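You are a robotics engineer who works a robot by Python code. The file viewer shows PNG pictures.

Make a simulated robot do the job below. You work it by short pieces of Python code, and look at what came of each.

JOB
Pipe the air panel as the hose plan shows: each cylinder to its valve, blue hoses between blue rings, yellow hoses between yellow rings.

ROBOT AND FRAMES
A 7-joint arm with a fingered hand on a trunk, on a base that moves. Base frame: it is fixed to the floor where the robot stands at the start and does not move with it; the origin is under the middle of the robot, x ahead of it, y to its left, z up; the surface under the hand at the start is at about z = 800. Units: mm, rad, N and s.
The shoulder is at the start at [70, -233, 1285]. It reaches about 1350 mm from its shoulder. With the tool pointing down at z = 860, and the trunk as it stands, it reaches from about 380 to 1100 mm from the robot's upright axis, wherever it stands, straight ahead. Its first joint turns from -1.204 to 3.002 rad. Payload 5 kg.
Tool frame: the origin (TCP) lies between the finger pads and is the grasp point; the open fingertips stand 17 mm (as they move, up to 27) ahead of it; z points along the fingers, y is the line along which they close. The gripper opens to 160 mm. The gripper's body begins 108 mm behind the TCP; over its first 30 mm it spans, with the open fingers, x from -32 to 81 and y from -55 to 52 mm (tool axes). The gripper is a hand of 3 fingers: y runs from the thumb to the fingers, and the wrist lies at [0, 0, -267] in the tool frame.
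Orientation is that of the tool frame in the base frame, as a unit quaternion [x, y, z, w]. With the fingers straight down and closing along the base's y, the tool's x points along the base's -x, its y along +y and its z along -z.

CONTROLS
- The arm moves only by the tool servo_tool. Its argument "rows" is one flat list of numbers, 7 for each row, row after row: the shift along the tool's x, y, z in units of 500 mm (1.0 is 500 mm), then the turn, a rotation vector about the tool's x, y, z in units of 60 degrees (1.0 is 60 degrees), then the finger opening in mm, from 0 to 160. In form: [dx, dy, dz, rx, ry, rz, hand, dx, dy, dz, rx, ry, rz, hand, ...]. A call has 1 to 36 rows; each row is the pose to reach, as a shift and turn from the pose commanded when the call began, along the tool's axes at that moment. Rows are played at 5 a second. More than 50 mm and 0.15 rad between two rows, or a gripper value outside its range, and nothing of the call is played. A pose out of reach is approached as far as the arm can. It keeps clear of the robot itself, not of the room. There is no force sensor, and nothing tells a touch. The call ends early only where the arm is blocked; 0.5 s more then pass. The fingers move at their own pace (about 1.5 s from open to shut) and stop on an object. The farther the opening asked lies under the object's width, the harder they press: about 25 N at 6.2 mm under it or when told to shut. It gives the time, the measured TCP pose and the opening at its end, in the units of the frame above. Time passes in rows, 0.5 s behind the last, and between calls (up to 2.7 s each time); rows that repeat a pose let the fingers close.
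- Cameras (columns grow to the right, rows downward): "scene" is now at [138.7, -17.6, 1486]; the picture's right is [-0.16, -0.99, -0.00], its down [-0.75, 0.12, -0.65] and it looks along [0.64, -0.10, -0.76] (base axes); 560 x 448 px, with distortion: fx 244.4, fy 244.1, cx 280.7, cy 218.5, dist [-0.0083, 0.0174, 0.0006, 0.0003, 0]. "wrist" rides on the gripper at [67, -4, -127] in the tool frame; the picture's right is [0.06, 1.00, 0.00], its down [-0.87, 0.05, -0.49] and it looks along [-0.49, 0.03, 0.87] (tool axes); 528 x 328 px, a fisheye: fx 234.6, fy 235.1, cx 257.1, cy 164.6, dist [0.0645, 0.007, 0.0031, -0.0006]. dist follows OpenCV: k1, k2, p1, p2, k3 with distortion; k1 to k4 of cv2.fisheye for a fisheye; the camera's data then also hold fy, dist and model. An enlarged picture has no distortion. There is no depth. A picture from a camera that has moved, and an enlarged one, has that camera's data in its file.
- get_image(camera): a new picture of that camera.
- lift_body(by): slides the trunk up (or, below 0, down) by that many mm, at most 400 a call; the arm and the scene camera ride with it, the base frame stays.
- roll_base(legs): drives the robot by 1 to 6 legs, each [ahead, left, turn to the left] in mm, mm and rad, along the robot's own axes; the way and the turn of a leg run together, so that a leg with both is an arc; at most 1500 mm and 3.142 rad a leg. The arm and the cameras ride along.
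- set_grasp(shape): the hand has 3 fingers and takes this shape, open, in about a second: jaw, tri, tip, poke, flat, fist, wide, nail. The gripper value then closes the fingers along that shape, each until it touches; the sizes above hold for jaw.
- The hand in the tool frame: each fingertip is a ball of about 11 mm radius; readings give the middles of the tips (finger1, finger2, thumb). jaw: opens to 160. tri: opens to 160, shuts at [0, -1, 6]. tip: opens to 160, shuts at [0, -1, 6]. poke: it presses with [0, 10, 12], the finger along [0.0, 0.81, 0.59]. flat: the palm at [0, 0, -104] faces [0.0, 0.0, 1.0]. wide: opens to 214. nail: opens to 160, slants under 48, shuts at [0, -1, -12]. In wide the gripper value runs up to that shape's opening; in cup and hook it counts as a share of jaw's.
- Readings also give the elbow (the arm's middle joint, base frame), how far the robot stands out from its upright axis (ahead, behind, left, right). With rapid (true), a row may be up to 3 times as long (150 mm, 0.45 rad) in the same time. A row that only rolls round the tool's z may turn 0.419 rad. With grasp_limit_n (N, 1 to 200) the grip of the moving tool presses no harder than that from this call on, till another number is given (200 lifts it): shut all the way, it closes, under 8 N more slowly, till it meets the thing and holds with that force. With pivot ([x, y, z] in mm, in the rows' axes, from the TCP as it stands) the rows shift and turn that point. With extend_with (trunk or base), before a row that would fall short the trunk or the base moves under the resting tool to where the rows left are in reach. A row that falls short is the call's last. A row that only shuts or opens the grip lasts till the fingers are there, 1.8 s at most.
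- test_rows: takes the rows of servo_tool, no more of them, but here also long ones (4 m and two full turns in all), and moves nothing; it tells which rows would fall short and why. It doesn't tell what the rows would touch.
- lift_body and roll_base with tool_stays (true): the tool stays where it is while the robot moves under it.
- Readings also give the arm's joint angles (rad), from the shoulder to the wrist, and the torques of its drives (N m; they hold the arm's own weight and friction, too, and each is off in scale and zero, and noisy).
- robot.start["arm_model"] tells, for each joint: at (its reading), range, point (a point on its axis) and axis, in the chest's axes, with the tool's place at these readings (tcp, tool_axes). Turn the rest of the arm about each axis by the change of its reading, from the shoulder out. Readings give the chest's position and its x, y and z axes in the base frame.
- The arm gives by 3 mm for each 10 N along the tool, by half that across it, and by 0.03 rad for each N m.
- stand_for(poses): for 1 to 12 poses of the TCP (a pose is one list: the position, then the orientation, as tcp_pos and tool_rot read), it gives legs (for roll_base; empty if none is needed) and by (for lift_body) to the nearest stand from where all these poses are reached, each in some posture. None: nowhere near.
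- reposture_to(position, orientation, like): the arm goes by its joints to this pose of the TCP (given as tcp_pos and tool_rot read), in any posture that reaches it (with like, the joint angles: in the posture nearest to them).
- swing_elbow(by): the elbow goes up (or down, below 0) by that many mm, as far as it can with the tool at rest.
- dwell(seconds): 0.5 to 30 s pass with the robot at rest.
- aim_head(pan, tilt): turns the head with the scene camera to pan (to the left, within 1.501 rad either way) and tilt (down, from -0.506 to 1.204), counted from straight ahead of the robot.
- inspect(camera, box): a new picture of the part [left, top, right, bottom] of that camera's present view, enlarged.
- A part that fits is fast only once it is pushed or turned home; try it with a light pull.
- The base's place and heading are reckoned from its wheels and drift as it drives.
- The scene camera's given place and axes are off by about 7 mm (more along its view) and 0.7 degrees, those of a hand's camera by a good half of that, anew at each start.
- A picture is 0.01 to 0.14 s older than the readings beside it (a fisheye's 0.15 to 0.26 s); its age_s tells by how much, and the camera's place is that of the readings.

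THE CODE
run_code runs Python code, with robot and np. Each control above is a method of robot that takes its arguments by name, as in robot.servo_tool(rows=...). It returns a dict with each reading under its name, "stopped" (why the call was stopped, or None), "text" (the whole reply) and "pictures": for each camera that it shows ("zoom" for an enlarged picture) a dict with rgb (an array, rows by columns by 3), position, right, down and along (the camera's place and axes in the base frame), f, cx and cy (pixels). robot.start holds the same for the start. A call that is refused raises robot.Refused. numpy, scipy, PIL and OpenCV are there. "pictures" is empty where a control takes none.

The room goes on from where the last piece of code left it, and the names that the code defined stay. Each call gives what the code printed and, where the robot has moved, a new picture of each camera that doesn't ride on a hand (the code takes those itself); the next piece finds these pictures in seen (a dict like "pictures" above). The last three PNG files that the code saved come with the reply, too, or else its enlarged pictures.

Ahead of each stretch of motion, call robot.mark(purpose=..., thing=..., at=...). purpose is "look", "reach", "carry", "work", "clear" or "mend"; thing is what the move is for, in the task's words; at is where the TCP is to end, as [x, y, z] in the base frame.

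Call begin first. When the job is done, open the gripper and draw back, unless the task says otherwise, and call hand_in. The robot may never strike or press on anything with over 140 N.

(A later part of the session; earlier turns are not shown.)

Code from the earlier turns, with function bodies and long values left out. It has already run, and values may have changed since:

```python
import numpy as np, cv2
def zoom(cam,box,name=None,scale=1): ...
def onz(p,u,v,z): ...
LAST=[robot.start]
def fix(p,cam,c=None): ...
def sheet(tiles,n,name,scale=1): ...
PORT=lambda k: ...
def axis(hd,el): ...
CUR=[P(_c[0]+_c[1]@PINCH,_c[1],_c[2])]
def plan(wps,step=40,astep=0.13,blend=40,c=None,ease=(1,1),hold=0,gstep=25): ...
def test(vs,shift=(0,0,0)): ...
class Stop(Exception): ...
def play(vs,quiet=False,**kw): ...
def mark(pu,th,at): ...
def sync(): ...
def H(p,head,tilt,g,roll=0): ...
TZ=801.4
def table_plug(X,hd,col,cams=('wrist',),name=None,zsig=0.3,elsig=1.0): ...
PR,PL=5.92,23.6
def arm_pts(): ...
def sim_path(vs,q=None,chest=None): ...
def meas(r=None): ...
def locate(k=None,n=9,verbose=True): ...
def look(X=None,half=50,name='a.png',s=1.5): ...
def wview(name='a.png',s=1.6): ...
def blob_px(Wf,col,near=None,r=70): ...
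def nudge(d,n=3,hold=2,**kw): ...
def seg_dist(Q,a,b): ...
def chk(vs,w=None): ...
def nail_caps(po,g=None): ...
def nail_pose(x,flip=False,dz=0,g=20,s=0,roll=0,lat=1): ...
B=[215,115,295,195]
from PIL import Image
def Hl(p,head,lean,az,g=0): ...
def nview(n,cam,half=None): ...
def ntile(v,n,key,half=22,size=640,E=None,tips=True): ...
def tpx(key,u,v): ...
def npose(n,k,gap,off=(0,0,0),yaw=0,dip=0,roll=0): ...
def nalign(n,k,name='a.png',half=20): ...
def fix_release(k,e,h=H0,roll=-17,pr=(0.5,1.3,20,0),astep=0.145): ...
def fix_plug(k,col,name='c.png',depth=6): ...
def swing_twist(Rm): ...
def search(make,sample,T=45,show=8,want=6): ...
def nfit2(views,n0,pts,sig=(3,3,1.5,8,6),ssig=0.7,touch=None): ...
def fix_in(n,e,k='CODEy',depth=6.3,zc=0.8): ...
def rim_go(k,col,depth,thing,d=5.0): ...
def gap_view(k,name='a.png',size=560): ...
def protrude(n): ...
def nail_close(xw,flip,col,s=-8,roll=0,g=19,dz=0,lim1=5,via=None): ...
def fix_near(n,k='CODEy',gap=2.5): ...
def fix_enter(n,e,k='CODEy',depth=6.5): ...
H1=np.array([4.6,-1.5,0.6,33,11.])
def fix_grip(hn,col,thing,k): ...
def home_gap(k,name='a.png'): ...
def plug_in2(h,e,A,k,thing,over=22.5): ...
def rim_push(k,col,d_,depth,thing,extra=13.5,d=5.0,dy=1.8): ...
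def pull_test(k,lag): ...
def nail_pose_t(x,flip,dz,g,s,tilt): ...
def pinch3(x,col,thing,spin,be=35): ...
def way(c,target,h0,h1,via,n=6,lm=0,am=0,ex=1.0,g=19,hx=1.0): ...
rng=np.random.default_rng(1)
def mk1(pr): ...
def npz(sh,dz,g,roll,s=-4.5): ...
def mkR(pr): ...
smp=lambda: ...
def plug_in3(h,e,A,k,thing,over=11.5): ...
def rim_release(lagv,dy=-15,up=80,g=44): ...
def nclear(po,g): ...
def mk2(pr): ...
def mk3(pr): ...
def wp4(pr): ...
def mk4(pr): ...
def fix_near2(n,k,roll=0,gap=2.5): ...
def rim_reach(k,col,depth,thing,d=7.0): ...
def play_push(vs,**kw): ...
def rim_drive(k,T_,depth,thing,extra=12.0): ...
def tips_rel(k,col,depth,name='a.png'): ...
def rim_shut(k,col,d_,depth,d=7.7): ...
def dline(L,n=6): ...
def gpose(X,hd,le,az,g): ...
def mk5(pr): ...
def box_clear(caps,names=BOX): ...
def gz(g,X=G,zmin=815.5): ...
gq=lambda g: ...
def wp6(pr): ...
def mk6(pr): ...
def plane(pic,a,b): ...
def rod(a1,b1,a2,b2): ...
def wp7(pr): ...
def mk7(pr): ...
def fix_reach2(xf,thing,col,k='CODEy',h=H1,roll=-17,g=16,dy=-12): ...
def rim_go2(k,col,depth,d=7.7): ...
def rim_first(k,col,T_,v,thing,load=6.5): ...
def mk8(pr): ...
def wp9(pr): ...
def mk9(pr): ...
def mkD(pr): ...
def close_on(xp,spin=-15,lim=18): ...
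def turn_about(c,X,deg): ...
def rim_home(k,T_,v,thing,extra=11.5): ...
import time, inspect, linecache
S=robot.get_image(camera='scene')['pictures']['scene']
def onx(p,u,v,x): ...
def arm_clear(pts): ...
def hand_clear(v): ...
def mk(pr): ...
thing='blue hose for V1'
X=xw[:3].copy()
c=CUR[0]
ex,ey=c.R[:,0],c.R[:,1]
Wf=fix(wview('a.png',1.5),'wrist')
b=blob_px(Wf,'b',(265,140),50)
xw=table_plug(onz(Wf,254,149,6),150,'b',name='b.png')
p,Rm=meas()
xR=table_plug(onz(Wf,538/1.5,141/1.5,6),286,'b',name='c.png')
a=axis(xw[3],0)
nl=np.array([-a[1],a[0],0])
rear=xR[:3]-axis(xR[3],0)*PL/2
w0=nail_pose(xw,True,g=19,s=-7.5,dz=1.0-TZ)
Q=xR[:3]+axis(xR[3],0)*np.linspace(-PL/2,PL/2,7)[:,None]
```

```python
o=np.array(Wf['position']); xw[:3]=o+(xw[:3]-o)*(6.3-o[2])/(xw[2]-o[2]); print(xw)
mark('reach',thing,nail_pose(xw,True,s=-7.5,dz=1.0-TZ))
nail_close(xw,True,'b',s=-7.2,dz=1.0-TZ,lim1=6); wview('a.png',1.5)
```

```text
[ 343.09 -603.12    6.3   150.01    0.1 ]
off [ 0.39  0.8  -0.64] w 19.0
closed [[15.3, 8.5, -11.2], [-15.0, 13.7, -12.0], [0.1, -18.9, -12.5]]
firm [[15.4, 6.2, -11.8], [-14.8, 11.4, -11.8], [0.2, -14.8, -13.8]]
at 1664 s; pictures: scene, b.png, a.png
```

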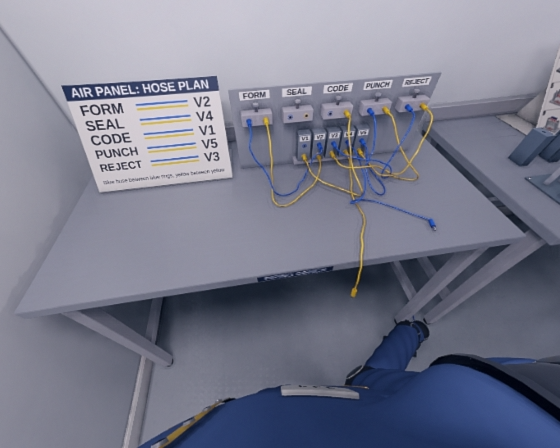

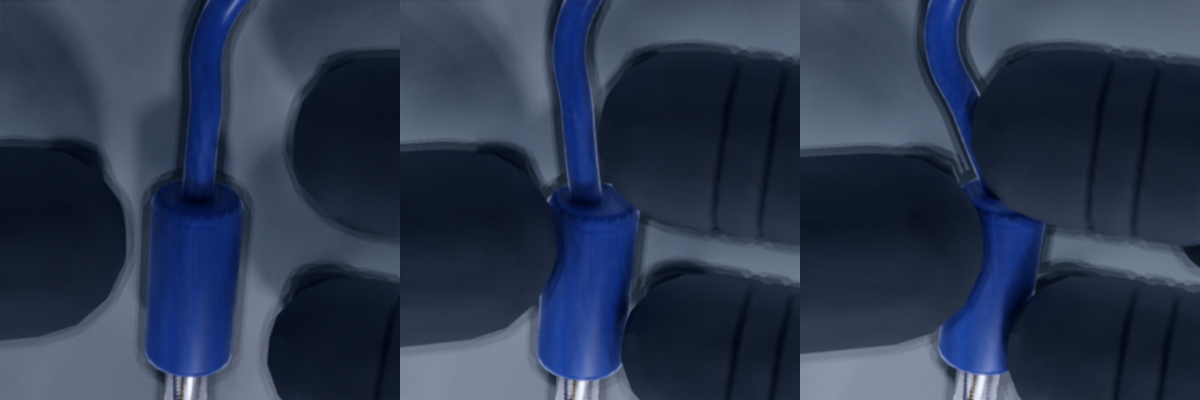

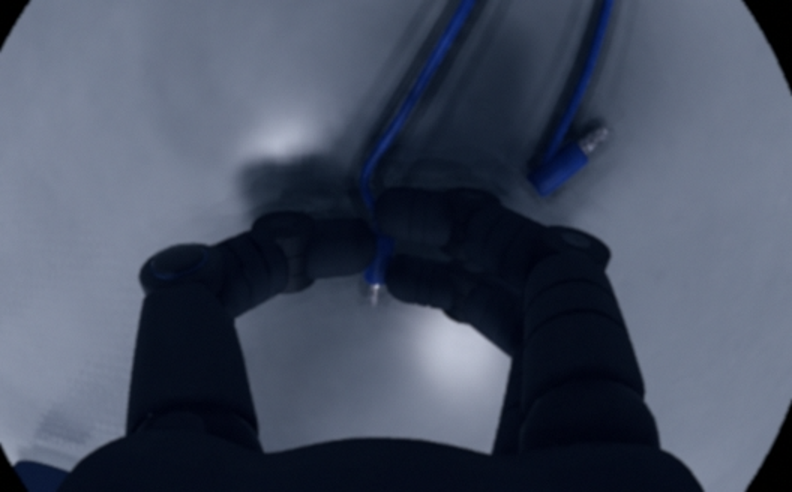

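```python
k='CODEb'; col='b'; print(PORT(k))
FX=H([742,-274,990],185,0,0); mark('carry',thing,FX); c=CUR[0]
play([c.mv([0,0,d]) for d in(5,13,26,44)],grasp_limit_n=19,quiet=True); t0=zoom('wrist',B)['rgb']; ft=np.array(LAST[0]['fingertips']); print(ft)
h0_=swing_twist(c.R)[0]; print(h0_)
if 9.5<ft[1][1]<12.5:
    vs=plan([H(c.p+[-45,-25,200],h0_+25,0,0)],ease=(0,1)); t=test(vs); print(t); assert t.startswith('every')
    play(vs); pts=arm_pts(); print(np.round(pts),[round(arm_clear(pts+[0,0,z])) for z in range(0,401,50)])
t1=zoom('wrist',B)['rgb']; sheet([cv2.resize(t,(400,400)) for t in(t0,t1)],2,'b.png'); wview('a.png',1.5)
```

```text
[ 805.75 -273.65  986.84]
[[ 14.4   3.7 -12.3]
 [-14.8  11.4 -11.8]
 [ -0.5 -14.6 -12.6]]
-29.989927225238507
every row is in reach
t 1667.2 n 6 pinch [ 307.5  -631.55  202.35] err [3.56 0.76 0.86] [-0.19  0.04 -0.14] w 0.0 q [-0.06 -0.14  1.02  1.6   0.22 -1.44  0.41] elb [  56. -184.  575.] 
[[  69. -146. 1131.]
 [  69. -234. 1131.]
 [  60. -210.  964.]
 [  59. -187.  570.]
 [ 277. -542.  481.]
 [ 307. -630.  469.]
 [ 307. -631.  414.]] [91, 91, 91, 91, 91, 83, 70, 58, 59]
at 1668 s; pictures: scene, b.png, a.png
```

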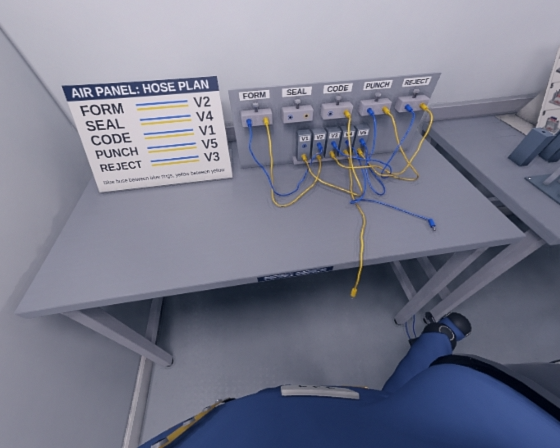

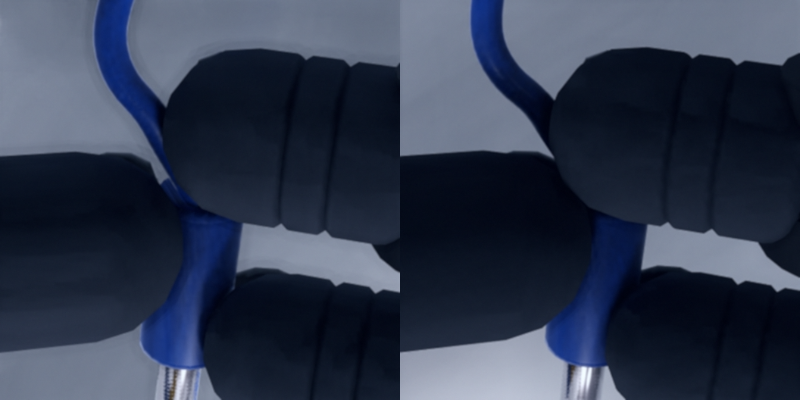

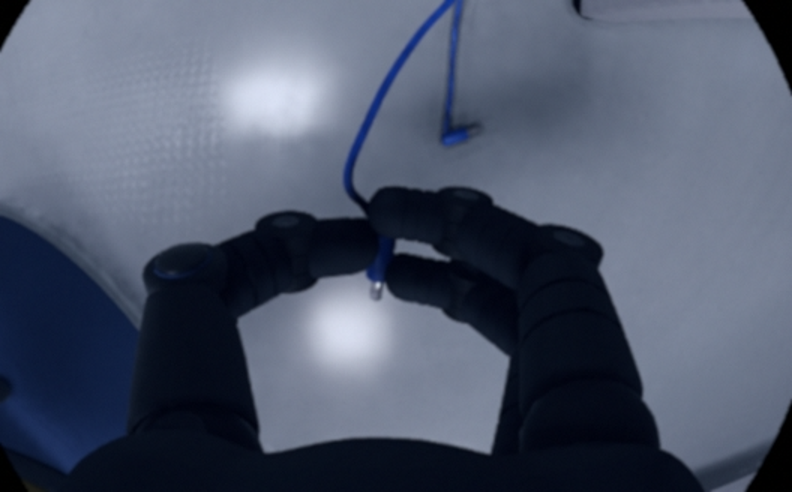

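```python
r=robot.lift_body(by=400); LAST[0]=r; print(r['stopped'],r['tcp_pos'],r['trunk travel left (down, up)'],r['elbow'],r['joint angles'],r['fingertips']); sync()
wview('a.png',1.5); look(np.array([600,-250,850.]),85,'b.png',2)
```

```text
None [305.5, -633.5, 600.0] [-923.0, 17.0] [56.8, -183.4, 972.2] [-0.059, -0.141, 1.019, 1.6, 0.211, -1.445, 0.426] [[15.2, 2.5, -10.9], [-14.9, 11.8, -11.7], [-0.4, -12.3, -13.6]]
at 1676 s; pictures: scene, a.png, b.png
```

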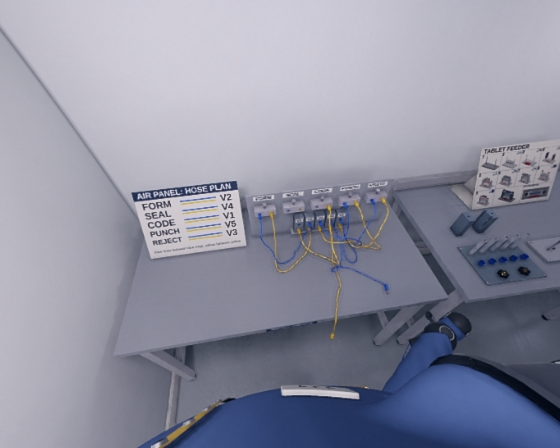

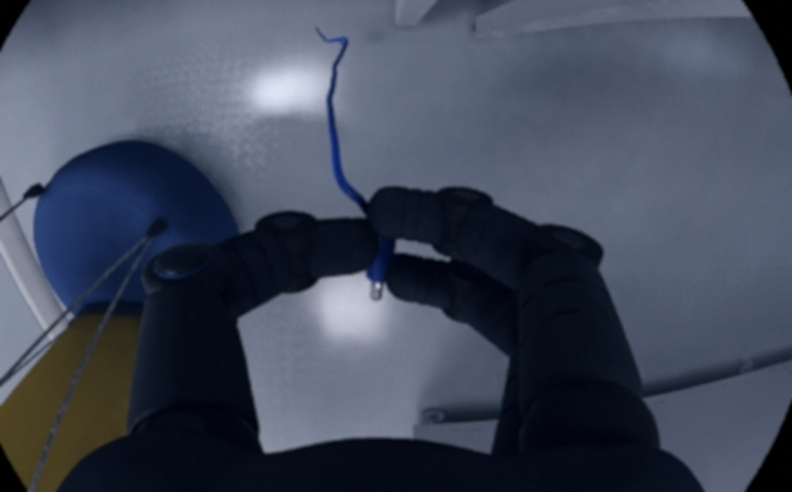

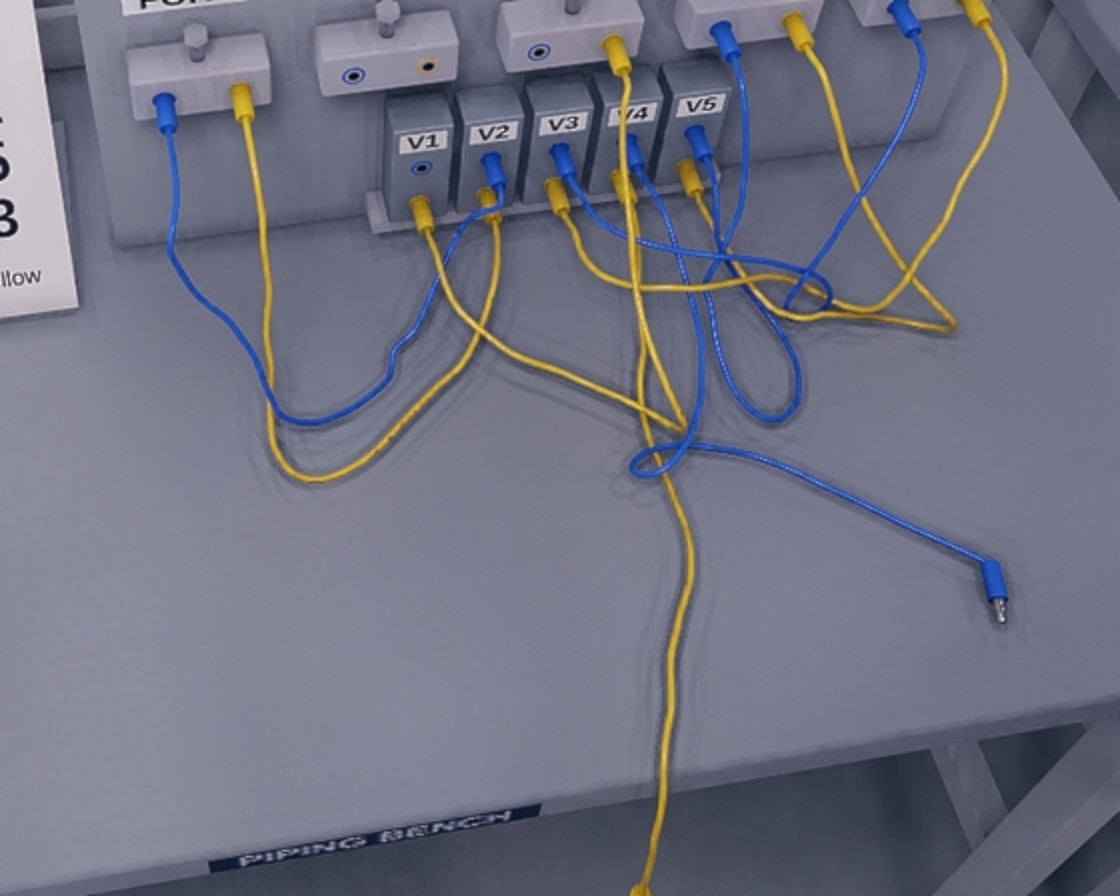

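```python
def mk(pr):
    l1,a1,h1,z2,l2,a2,h2,z3,l3,a3,h3,z4,l4,a4,h4,l5,a5=pr
    W=[Hl([325,-520,830],h1,l1,a1),Hl([350,-280,z2],h2,l2,a2),Hl([375,-105,z3],h3,l3,a3),Hl([560,-105,z4],h4,l4,a4),Hl([700,-130,1070],178,l5,a5),H([728,-240,1015],184,0,0),FX]
    return [plan(W,astep=0.145,step=45,blend=60)]
def smp(): 
    return np.array([rng.uniform(0,15),rng.uniform(-180,180),rng.uniform(20,50),rng.uniform(860,950),rng.uniform(0,25),rng.uniform(60,260),rng.uniform(60,110),rng.uniform(900,1000),rng.uniform(0,30),rng.uniform(40,200),rng.uniform(110,150),rng.uniform(980,1080),rng.uniform(0,30),rng.uniform(0,120),rng.uniform(150,175),rng.uniform(0,20),rng.uniform(0,100)])
ok=search(mk,smp,T=50,want=4,show=12)
Image.fromarray(S['rgb'][::4,::4]).save('s.png')
```

```text
(99, (99, ''), [31], array([   2.32, -118.48,   43.03,  942.8 ,    4.11,   71.65,  100.84,  956.71,    7.32,   47.49,  132.02,  995.31,   27.01,  108.64,  168.39,   19.67,   30.55]))
(99, (99, ''), [31], array([   3.05, -108.35,   48.33,  910.36,   20.52,   97.89,  103.19,  929.84,   18.6 ,   74.65,  130.51, 1055.34,    5.3 ,  115.7 ,  171.22,   14.07,   75.37]))
(99, (99, ''), [33], array([  1.78,  51.55,  27.33, 922.59,   1.83, 128.48,  92.88, 993.69,   2.57, 112.29, 147.85, 985.38,  13.66,  89.74, 161.99,  17.05,  40.3 ]))
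(99, (99, ''), [33], array([   4.59, -170.84,   34.77,  948.22,   22.84,   60.15,   61.59,  905.86,   25.77,   98.29,  121.04, 1054.28,   10.14,   45.96,  167.44,   17.85,   17.76]))
4 tried
at 1680 s; pictures: scene, s.png
```

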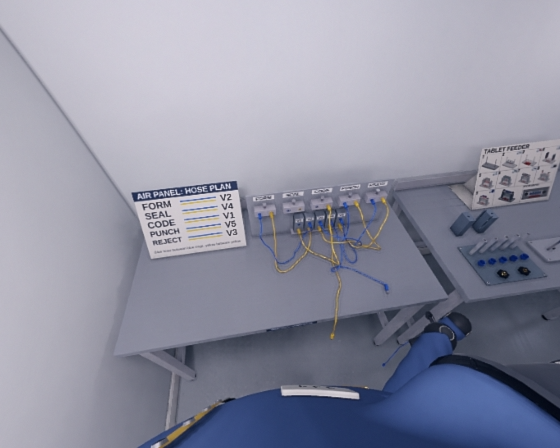

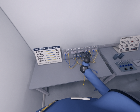

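```python
vs=mk([0,0,38,930,3,90,90,975,4,80,135,1010,10,80,165,12,35])[0]; vs=vs+[vs[-1]]*2
assert chk(vs,5); sp=sim_path(vs); print(min(hand_clear(v) for v in vs),min(arm_clear(s[1]) for s in sp),[box_clear(nail_caps(v,4)) for v in vs if box_clear(nail_caps(v,4))])
play(vs); look(np.array([560,-220,830]),85,'b.png',1.8)
n0=np.array([-6.5,-0.5,-5.6,6,3.])
vw=nview(n0,'wrist'); vsn=nview(n0,'scene')
sheet([ntile(vw,n0,'w',size=700,tips=False),ntile(vsn,n0,'s',half=30,size=700)],2,'a.png'); print(LAST[0]['fingertips'])
```

```text
n 33 face 13 edge 19 wrist 83 q [ 0.39 -0.22  0.38  1.78 -0.61 -2.18 -1.42] every row is in reach
18.367432535482692 59.592369080272746 []
t 1694.6 n 33 pinch [ 740.63 -274.35  991.24] err [-1.37 -0.35  1.24] [0.05 0.06 0.12] w 0.0 q [ 1.56  0.75 -1.95  1.76 -1.19 -0.08  0.91] elb [ 503. -590. 1516.] 
[[15.2, 2.5, -10.9], [-14.9, 11.8, -11.7], [-0.4, -12.3, -13.6]]
at 1696 s; pictures: scene, b.png, a.png
```

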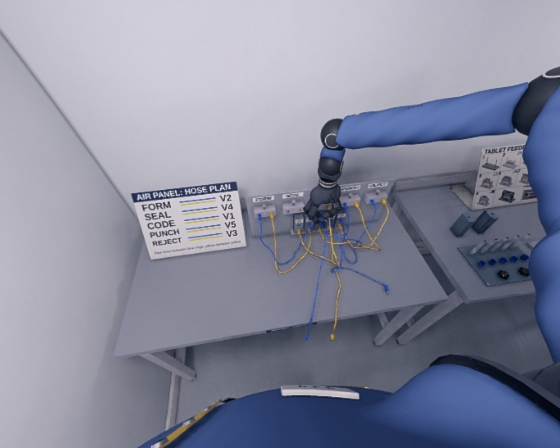

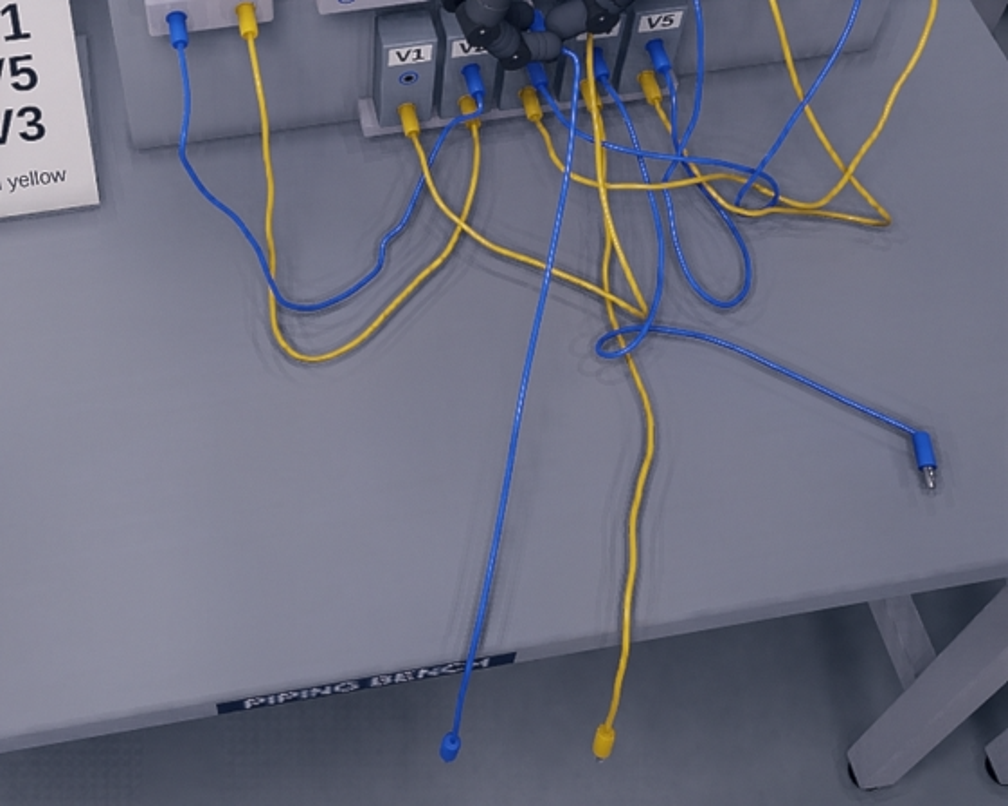

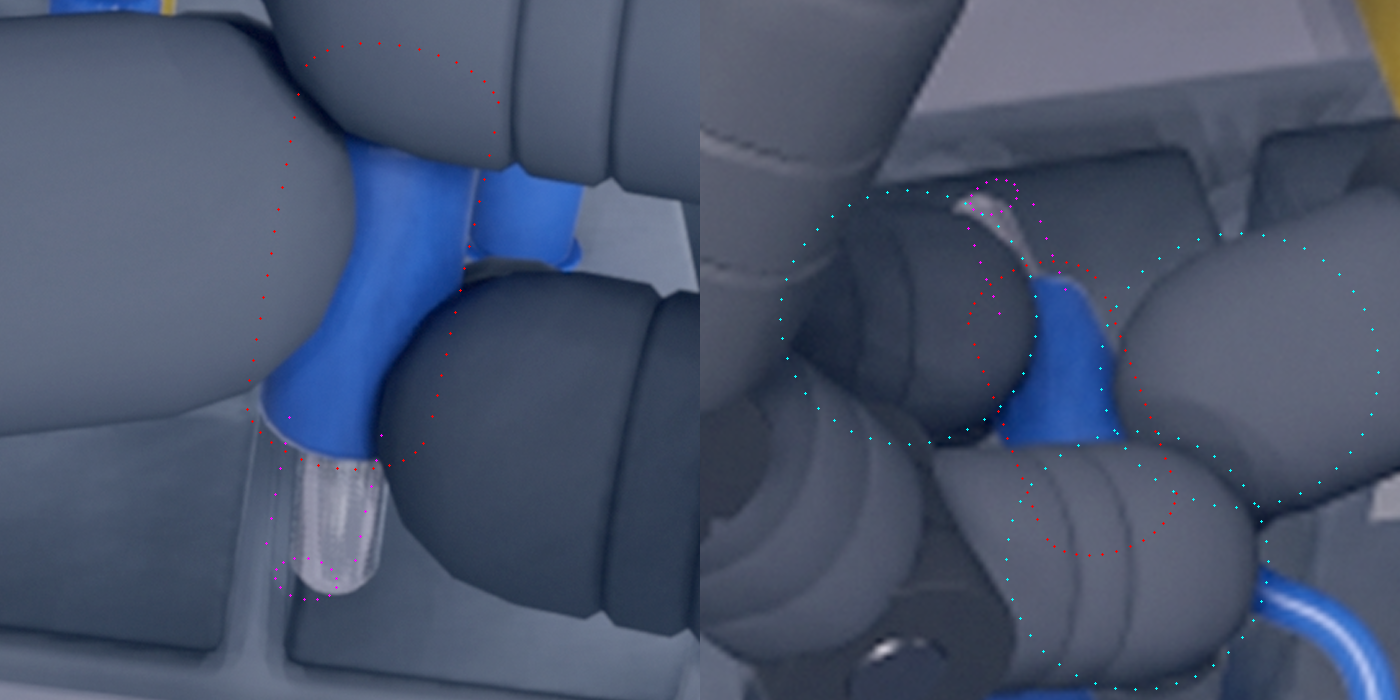

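```python
pts=[(0,'p',*tpx('w',u,v)) for u,v in((299,470),(292,555),(386,492),(378,565),(332,594),(305,584),(358,588))]
pts+=[(0,'b',*tpx('w',u,v)) for u,v in((262,400),(267,423),(285,441),(310,453),(340,459),(370,460),(475,178),(470,220),(463,275))]
pts+=[(1,'b',*tpx('s',u-700,v)) for u,v in((1080,286),(1095,320),(1110,355),(1045,277),(1065,277),(1000,428))]
pts+=[(1,'p',*tpx('s',u-700,v)) for u,v in((977,196),(956,207),(1010,215),(1028,255))]
n=nfit2([vw,vsn],[-6.5,-0.5,-5.6,3,3],pts,sig=(3,3,0.6,8,4),ssig=2.5)
sheet([ntile(vw,n,'w',size=600,tips=False),ntile(vsn,n,'s',half=30,size=600)],2,'c.png')
for roll in(0,-3,-6,-9):
    tg=npose(n,k,-7,roll=roll); print(roll,nclear(tg,4),nclear(tg,22),box_clear(nail_caps(tg,4)))
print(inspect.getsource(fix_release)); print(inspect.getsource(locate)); print(locate(k))
```

```text
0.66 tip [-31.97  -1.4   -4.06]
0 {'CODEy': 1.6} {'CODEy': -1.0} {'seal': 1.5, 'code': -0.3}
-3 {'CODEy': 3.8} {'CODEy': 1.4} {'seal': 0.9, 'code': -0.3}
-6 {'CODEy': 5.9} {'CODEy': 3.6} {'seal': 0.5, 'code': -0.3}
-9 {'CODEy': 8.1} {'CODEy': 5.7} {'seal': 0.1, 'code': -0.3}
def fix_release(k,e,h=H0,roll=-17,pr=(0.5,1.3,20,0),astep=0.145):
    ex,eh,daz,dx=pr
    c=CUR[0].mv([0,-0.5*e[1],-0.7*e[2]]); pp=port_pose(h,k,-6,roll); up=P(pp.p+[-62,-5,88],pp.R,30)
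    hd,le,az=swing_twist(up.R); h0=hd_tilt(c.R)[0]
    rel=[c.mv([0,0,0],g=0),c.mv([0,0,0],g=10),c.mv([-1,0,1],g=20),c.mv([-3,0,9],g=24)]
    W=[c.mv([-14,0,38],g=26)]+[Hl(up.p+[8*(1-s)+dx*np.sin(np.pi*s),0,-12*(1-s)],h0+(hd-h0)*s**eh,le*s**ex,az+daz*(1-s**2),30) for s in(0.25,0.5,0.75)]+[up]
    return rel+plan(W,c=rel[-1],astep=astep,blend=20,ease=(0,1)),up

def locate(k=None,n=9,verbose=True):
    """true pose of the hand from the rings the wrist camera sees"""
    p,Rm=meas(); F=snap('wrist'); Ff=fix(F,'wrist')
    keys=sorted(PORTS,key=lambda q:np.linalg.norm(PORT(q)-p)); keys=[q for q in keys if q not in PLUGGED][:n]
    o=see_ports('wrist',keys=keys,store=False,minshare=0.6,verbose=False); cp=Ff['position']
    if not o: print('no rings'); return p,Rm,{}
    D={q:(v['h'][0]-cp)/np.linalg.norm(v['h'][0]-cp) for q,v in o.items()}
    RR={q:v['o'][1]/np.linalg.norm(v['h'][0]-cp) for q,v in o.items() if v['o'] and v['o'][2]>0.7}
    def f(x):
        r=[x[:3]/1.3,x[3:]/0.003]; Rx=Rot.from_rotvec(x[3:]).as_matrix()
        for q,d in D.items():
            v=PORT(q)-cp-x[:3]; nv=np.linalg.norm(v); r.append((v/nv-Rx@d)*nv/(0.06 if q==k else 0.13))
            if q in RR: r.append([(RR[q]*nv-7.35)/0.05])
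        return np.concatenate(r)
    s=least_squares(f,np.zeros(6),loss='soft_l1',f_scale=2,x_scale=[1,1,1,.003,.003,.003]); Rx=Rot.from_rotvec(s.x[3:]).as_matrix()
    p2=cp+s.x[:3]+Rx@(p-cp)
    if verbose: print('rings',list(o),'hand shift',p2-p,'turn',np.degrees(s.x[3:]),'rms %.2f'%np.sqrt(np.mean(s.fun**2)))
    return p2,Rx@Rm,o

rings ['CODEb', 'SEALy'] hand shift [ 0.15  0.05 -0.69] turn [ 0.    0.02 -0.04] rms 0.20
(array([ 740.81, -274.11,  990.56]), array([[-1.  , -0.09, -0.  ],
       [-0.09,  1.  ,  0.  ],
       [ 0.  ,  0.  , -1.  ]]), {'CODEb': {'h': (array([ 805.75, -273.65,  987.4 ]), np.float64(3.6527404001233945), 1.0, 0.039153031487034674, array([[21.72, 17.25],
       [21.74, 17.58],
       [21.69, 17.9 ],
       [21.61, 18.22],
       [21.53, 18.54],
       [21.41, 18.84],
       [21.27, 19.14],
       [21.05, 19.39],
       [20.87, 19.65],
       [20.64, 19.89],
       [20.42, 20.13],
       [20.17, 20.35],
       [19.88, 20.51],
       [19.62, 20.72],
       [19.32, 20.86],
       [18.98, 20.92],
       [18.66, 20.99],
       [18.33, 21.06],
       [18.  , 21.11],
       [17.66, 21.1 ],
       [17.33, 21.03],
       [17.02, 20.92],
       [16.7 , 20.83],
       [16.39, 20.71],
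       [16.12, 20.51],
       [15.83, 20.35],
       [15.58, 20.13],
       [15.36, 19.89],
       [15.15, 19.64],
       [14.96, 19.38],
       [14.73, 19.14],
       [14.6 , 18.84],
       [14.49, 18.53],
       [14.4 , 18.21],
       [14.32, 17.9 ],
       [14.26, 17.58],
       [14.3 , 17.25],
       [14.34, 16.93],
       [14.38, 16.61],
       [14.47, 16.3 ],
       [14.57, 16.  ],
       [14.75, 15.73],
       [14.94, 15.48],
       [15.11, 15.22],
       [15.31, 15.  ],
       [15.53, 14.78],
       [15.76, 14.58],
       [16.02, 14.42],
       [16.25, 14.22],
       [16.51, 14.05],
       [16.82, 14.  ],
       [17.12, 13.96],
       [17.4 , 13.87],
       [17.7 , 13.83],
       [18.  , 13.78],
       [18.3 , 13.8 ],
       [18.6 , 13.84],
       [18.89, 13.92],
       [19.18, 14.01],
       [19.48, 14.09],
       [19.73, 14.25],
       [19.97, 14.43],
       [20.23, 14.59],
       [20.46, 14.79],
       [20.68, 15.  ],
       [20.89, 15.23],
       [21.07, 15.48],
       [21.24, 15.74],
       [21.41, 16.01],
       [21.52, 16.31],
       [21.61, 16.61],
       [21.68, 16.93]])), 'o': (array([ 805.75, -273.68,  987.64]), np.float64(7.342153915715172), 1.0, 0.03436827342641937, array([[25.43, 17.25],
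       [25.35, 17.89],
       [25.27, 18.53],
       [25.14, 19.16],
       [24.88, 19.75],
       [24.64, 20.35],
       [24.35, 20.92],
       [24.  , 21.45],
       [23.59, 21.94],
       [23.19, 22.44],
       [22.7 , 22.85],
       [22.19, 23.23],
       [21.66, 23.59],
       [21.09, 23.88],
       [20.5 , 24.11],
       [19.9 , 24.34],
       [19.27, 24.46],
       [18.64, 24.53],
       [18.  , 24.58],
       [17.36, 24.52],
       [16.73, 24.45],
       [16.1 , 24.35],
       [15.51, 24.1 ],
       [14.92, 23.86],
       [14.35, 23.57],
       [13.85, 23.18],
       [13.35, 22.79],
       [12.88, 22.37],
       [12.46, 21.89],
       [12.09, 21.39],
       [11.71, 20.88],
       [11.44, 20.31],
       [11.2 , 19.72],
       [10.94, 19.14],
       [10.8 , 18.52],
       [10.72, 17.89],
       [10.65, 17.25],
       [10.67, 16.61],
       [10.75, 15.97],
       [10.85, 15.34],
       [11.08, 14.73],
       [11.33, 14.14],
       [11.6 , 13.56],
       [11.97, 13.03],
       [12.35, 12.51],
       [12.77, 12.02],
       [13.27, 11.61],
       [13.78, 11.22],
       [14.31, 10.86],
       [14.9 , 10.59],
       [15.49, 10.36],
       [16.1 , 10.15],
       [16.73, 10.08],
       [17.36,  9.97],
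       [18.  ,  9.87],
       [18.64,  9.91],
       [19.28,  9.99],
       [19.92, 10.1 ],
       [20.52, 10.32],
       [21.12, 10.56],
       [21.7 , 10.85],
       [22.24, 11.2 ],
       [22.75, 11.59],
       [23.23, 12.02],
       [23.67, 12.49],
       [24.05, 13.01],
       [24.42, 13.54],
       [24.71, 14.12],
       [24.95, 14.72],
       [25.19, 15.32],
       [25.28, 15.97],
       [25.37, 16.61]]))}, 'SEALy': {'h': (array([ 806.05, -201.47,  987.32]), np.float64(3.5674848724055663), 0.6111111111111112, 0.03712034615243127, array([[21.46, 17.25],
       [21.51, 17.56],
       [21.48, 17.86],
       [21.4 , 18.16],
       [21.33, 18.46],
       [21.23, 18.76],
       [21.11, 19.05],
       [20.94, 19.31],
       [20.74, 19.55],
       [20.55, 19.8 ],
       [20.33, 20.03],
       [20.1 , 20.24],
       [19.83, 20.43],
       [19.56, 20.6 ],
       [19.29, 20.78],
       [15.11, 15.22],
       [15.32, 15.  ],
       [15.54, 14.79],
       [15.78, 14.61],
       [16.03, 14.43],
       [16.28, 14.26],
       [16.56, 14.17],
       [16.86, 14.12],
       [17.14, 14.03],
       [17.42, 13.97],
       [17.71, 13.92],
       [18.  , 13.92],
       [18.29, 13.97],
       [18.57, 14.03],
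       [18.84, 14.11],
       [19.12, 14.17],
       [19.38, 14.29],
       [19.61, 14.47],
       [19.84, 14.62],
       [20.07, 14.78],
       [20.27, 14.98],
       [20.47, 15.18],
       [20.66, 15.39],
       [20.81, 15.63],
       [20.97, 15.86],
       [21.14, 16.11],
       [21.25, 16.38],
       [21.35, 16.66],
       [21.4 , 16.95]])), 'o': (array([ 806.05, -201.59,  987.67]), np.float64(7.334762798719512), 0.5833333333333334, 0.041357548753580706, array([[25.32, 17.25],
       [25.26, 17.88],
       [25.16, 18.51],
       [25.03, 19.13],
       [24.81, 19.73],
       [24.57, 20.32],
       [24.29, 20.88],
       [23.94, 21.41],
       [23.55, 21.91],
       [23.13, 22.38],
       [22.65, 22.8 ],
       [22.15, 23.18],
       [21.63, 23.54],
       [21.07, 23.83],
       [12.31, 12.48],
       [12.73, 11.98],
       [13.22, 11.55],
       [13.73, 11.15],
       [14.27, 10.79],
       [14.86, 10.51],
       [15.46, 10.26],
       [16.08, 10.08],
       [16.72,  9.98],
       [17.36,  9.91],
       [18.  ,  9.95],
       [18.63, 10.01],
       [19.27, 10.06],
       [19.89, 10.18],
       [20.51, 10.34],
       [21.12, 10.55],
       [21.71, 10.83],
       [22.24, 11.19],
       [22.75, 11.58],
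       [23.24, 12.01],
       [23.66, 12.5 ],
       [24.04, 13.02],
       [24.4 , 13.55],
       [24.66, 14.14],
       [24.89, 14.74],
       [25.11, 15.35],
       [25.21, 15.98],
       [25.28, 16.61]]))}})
at 1699 s; pictures: c.png
```

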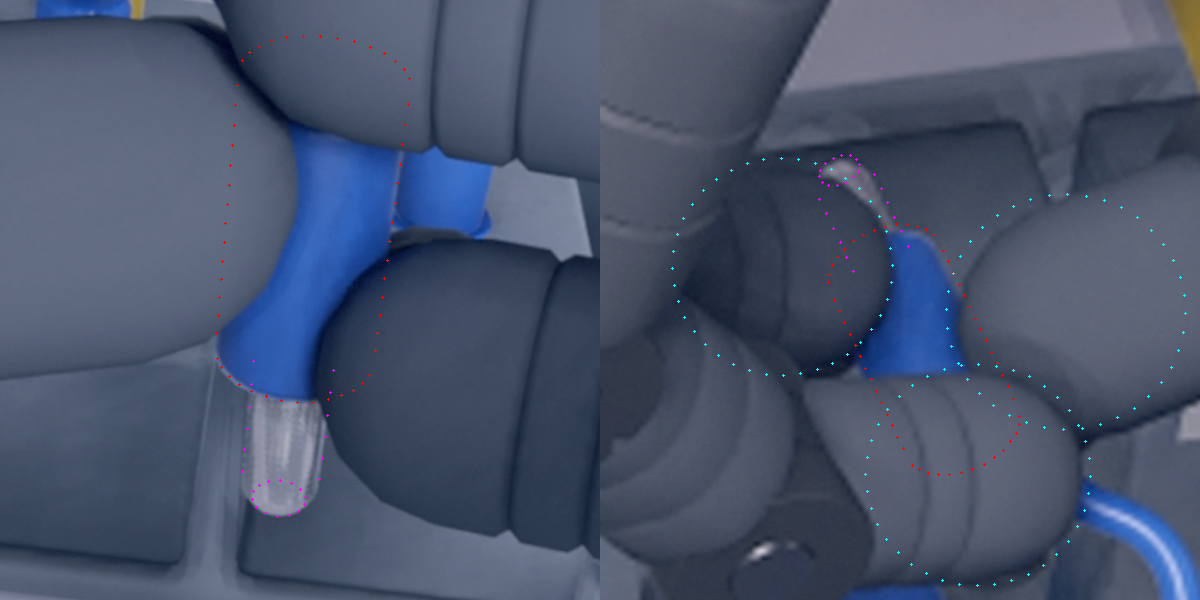

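```python
print(n); e,A,vw=fix_near2(n,k,roll=-6)
```

```text
[-6.02 -0.49 -5.38  2.    2.91]
rings ['CODEb', 'SEALy'] hand shift [ 0.16  0.06 -0.61] turn [ 0.01  0.02 -0.04] rms 0.20
true - commanded [-1.17 -0.1   0.54]
every row is in reach {'CODEy': 6.1} {'CODEy': 3.6}
t 1704.3 n 8 pinch [ 771.16 -273.99  983.02] err [-1.16 -0.09  1.74] [0.13 0.16 0.07] w 0.0 q [ 1.55  0.68 -1.97  1.7  -1.24 -0.17  0.98] elb [ 532. -558. 1516.] 
no rings
tip - hole [-2.82 -0.2   1.67] axis [ 1.  0. -0.]
at 1705 s; pictures: scene, a.png
```

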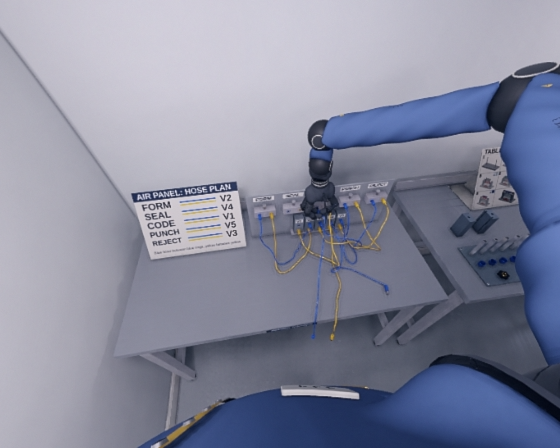

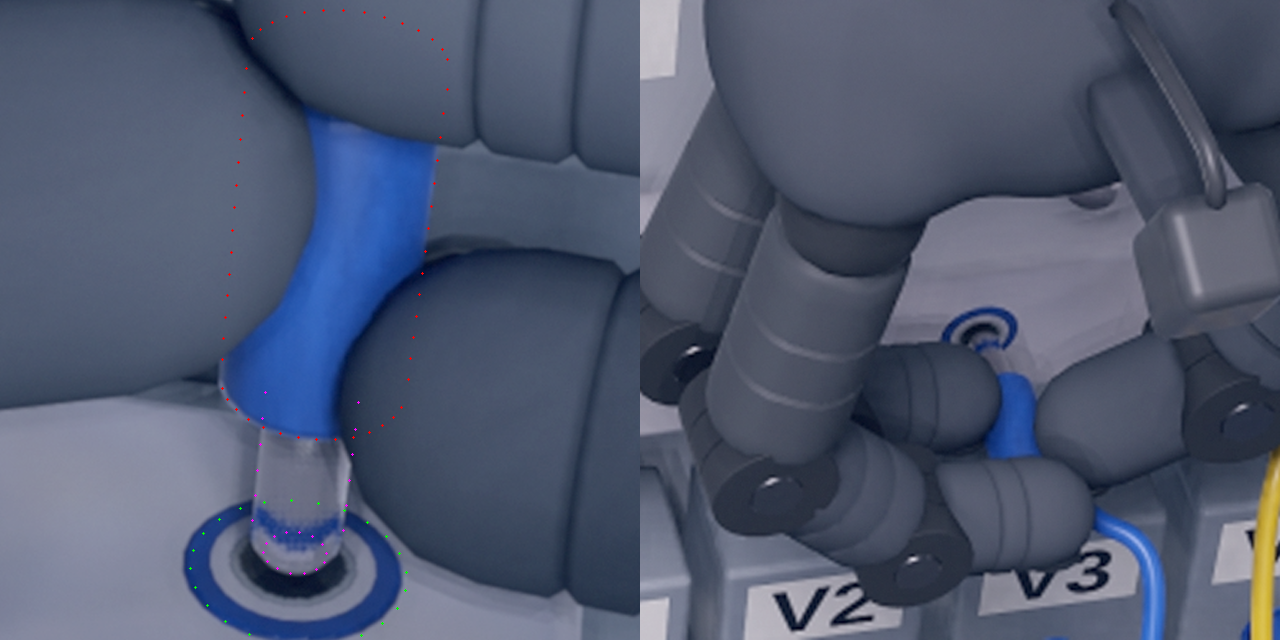

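```python
e,A,vw=fix_in(n,np.array([e[0],0.2,1.15]),k,8.0,zc=0.9)
```

```text
moved [ 5.25  1.59 -0.99] of 5.01921897475479
no rings
tip - hole [2.26 1.31 0.82] axis [ 1.  0. -0.]
[[15.6, 3.4, -12.1], [-15.3, 11.7, -11.9], [-0.6, -14.3, -12.7]]
no rings
tip - hole [6.12 0.09 0.5 ] axis [ 1.  0. -0.]
at 1711 s; pictures: scene, b.png, a.png
```

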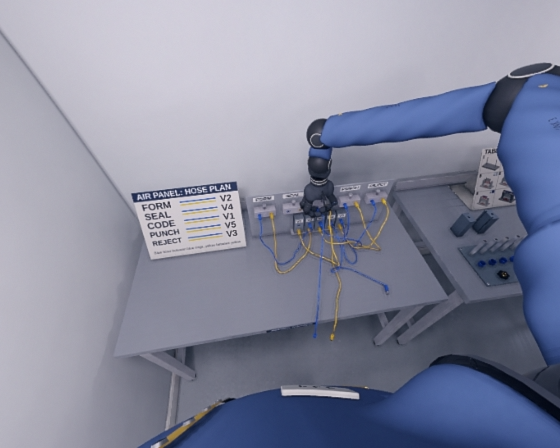

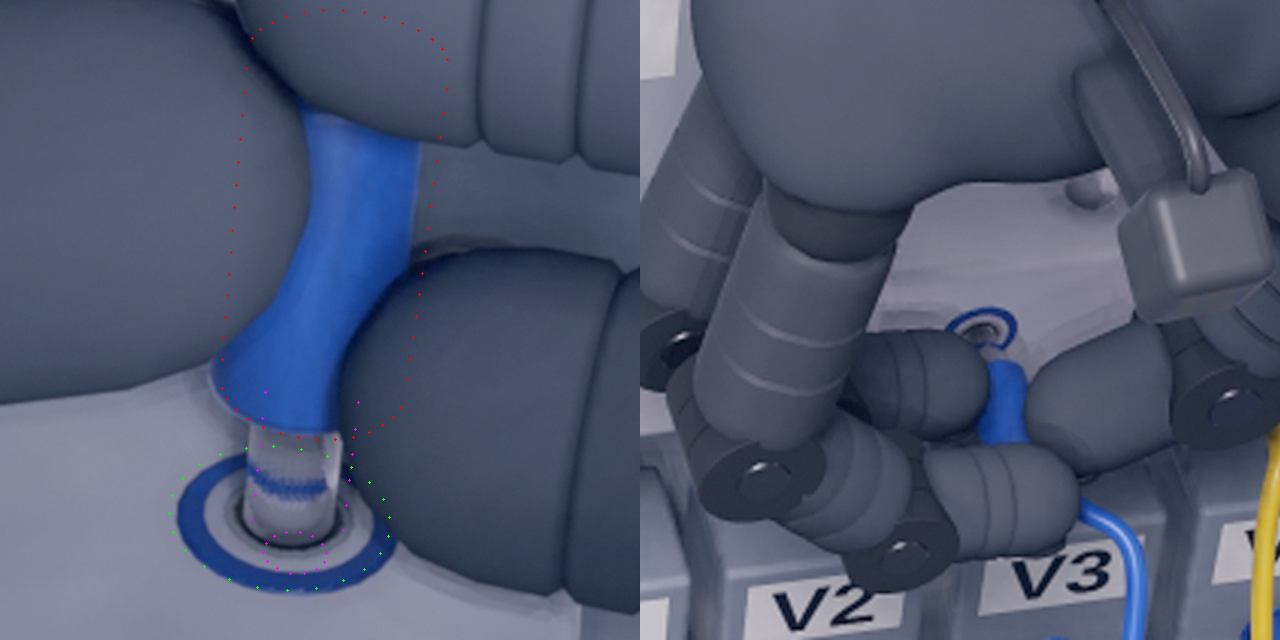

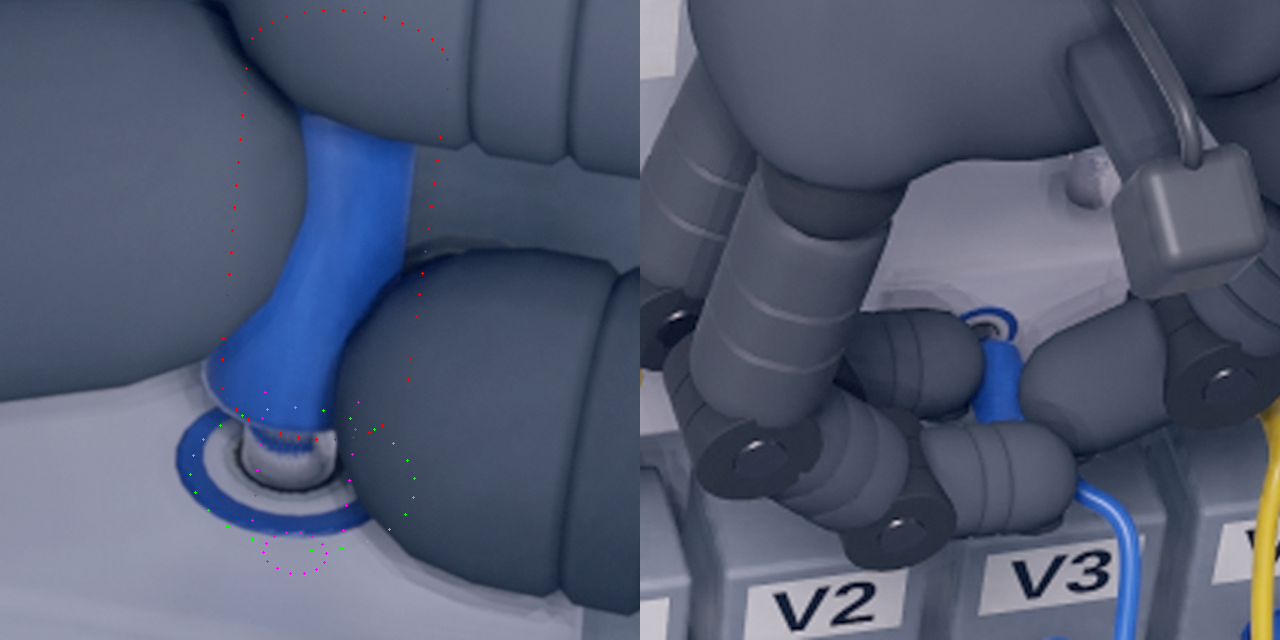

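```python
nudge([1.6,-0.4,0],n=1,hold=2); print(LAST[0]['fingertips']); e,A,vw=nalign(n,k,'b.png')
for pr in((0.7,1.3,45,-5),(0.6,1.4,40,-10),(0.8,1.1,50,-10),(0.5,1.3,55,-5),(0.9,1.0,55,-5)):
    vs,up=fix_release(k,e,h=H1,pr=pr); t=test(vs); print(t[:100],[nclear(v,v.g) for v in vs[:7]])
    if t.startswith('every'): break
else: raise Stop()
mark('clear',thing,up); play(vs[:3]); nalign(n,k,'a.png'); rest=vs[3:]
```

```text
[[15.6, 3.4, -12.1], [-15.3, 11.7, -11.9], [-0.6, -14.3, -12.7]]
no rings
tip - hole [ 6.88  1.36 -0.04] axis [ 1.  0. -0.]
every row is in reach [{'CODEy': 5.2}, {'CODEy': 3.4}, {'CODEy': 3.0}, {'CODEy': 9.7}, {}, {}, {}]
t 1713.8 n 3 pinch [ 780.34 -274.3   982.76] err [-3.34  0.84  1.49] [0.13 0.13 0.15] w 21.4 q [ 1.55  0.67 -1.96  1.68 -1.24 -0.16  0.97] elb [ 534. -554. 1510.] 
no rings
tip - hole [ 6.34 -0.3   1.62] axis [ 1.  0. -0.]
at 1714 s; pictures: scene, b.png, a.png
```

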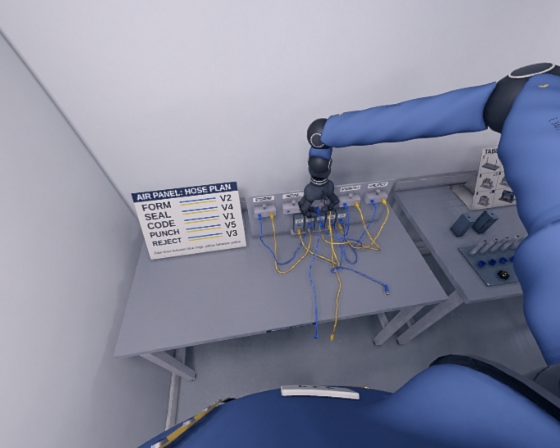

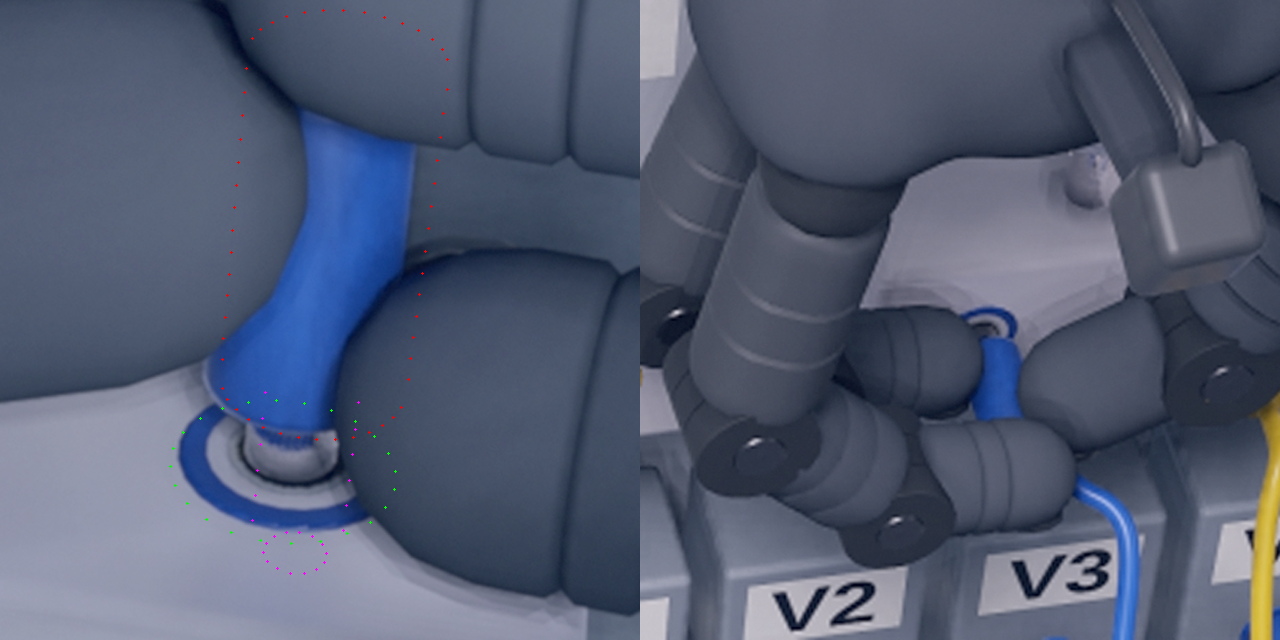

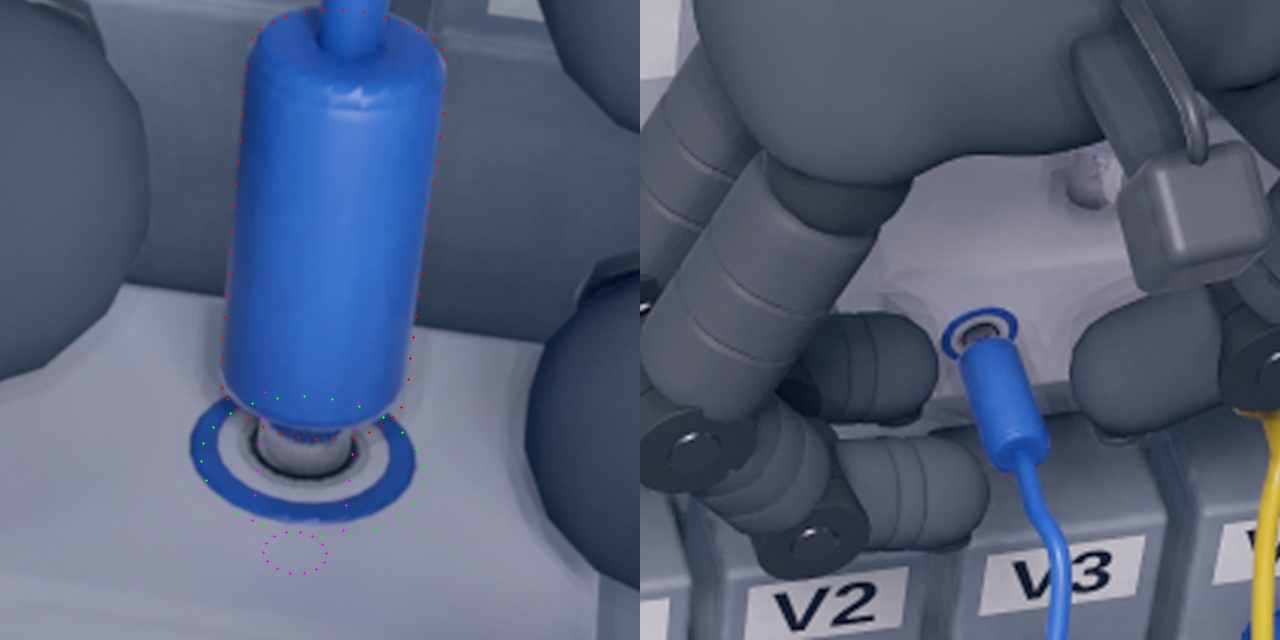

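```python
t=test(rest); print(t); assert t.startswith('every')
play(rest); wview('b.png',1.5); xf=fix_plug(k,col,'a.png'); print(xf if not isinstance(xf,tuple) else xf[0])
```

```text
every row is in reach
t 1723.2 n 29 pinch [ 709.94 -272.34 1071.16] err [-1.96  0.54  1.43] [-0.3   0.07  0.  ] w 29.3 q [ 0.11  0.38 -0.68  2.21  1.47 -0.99  1.29] elb [ 157. -422. 1012.] 
rings ['V1b'] hand shift [-1.26  0.28 -1.56] turn [0.   0.16 0.03] rms 0.58
depth, heading, elevation, shift [ 5.93 -1.35 -2.66 -0.   -0.05 -0.  ] n 51 rms 0.53
[ 787.2  -273.57  989.6    -1.35   -2.66]
at 1723 s; pictures: scene, b.png, a.png
```

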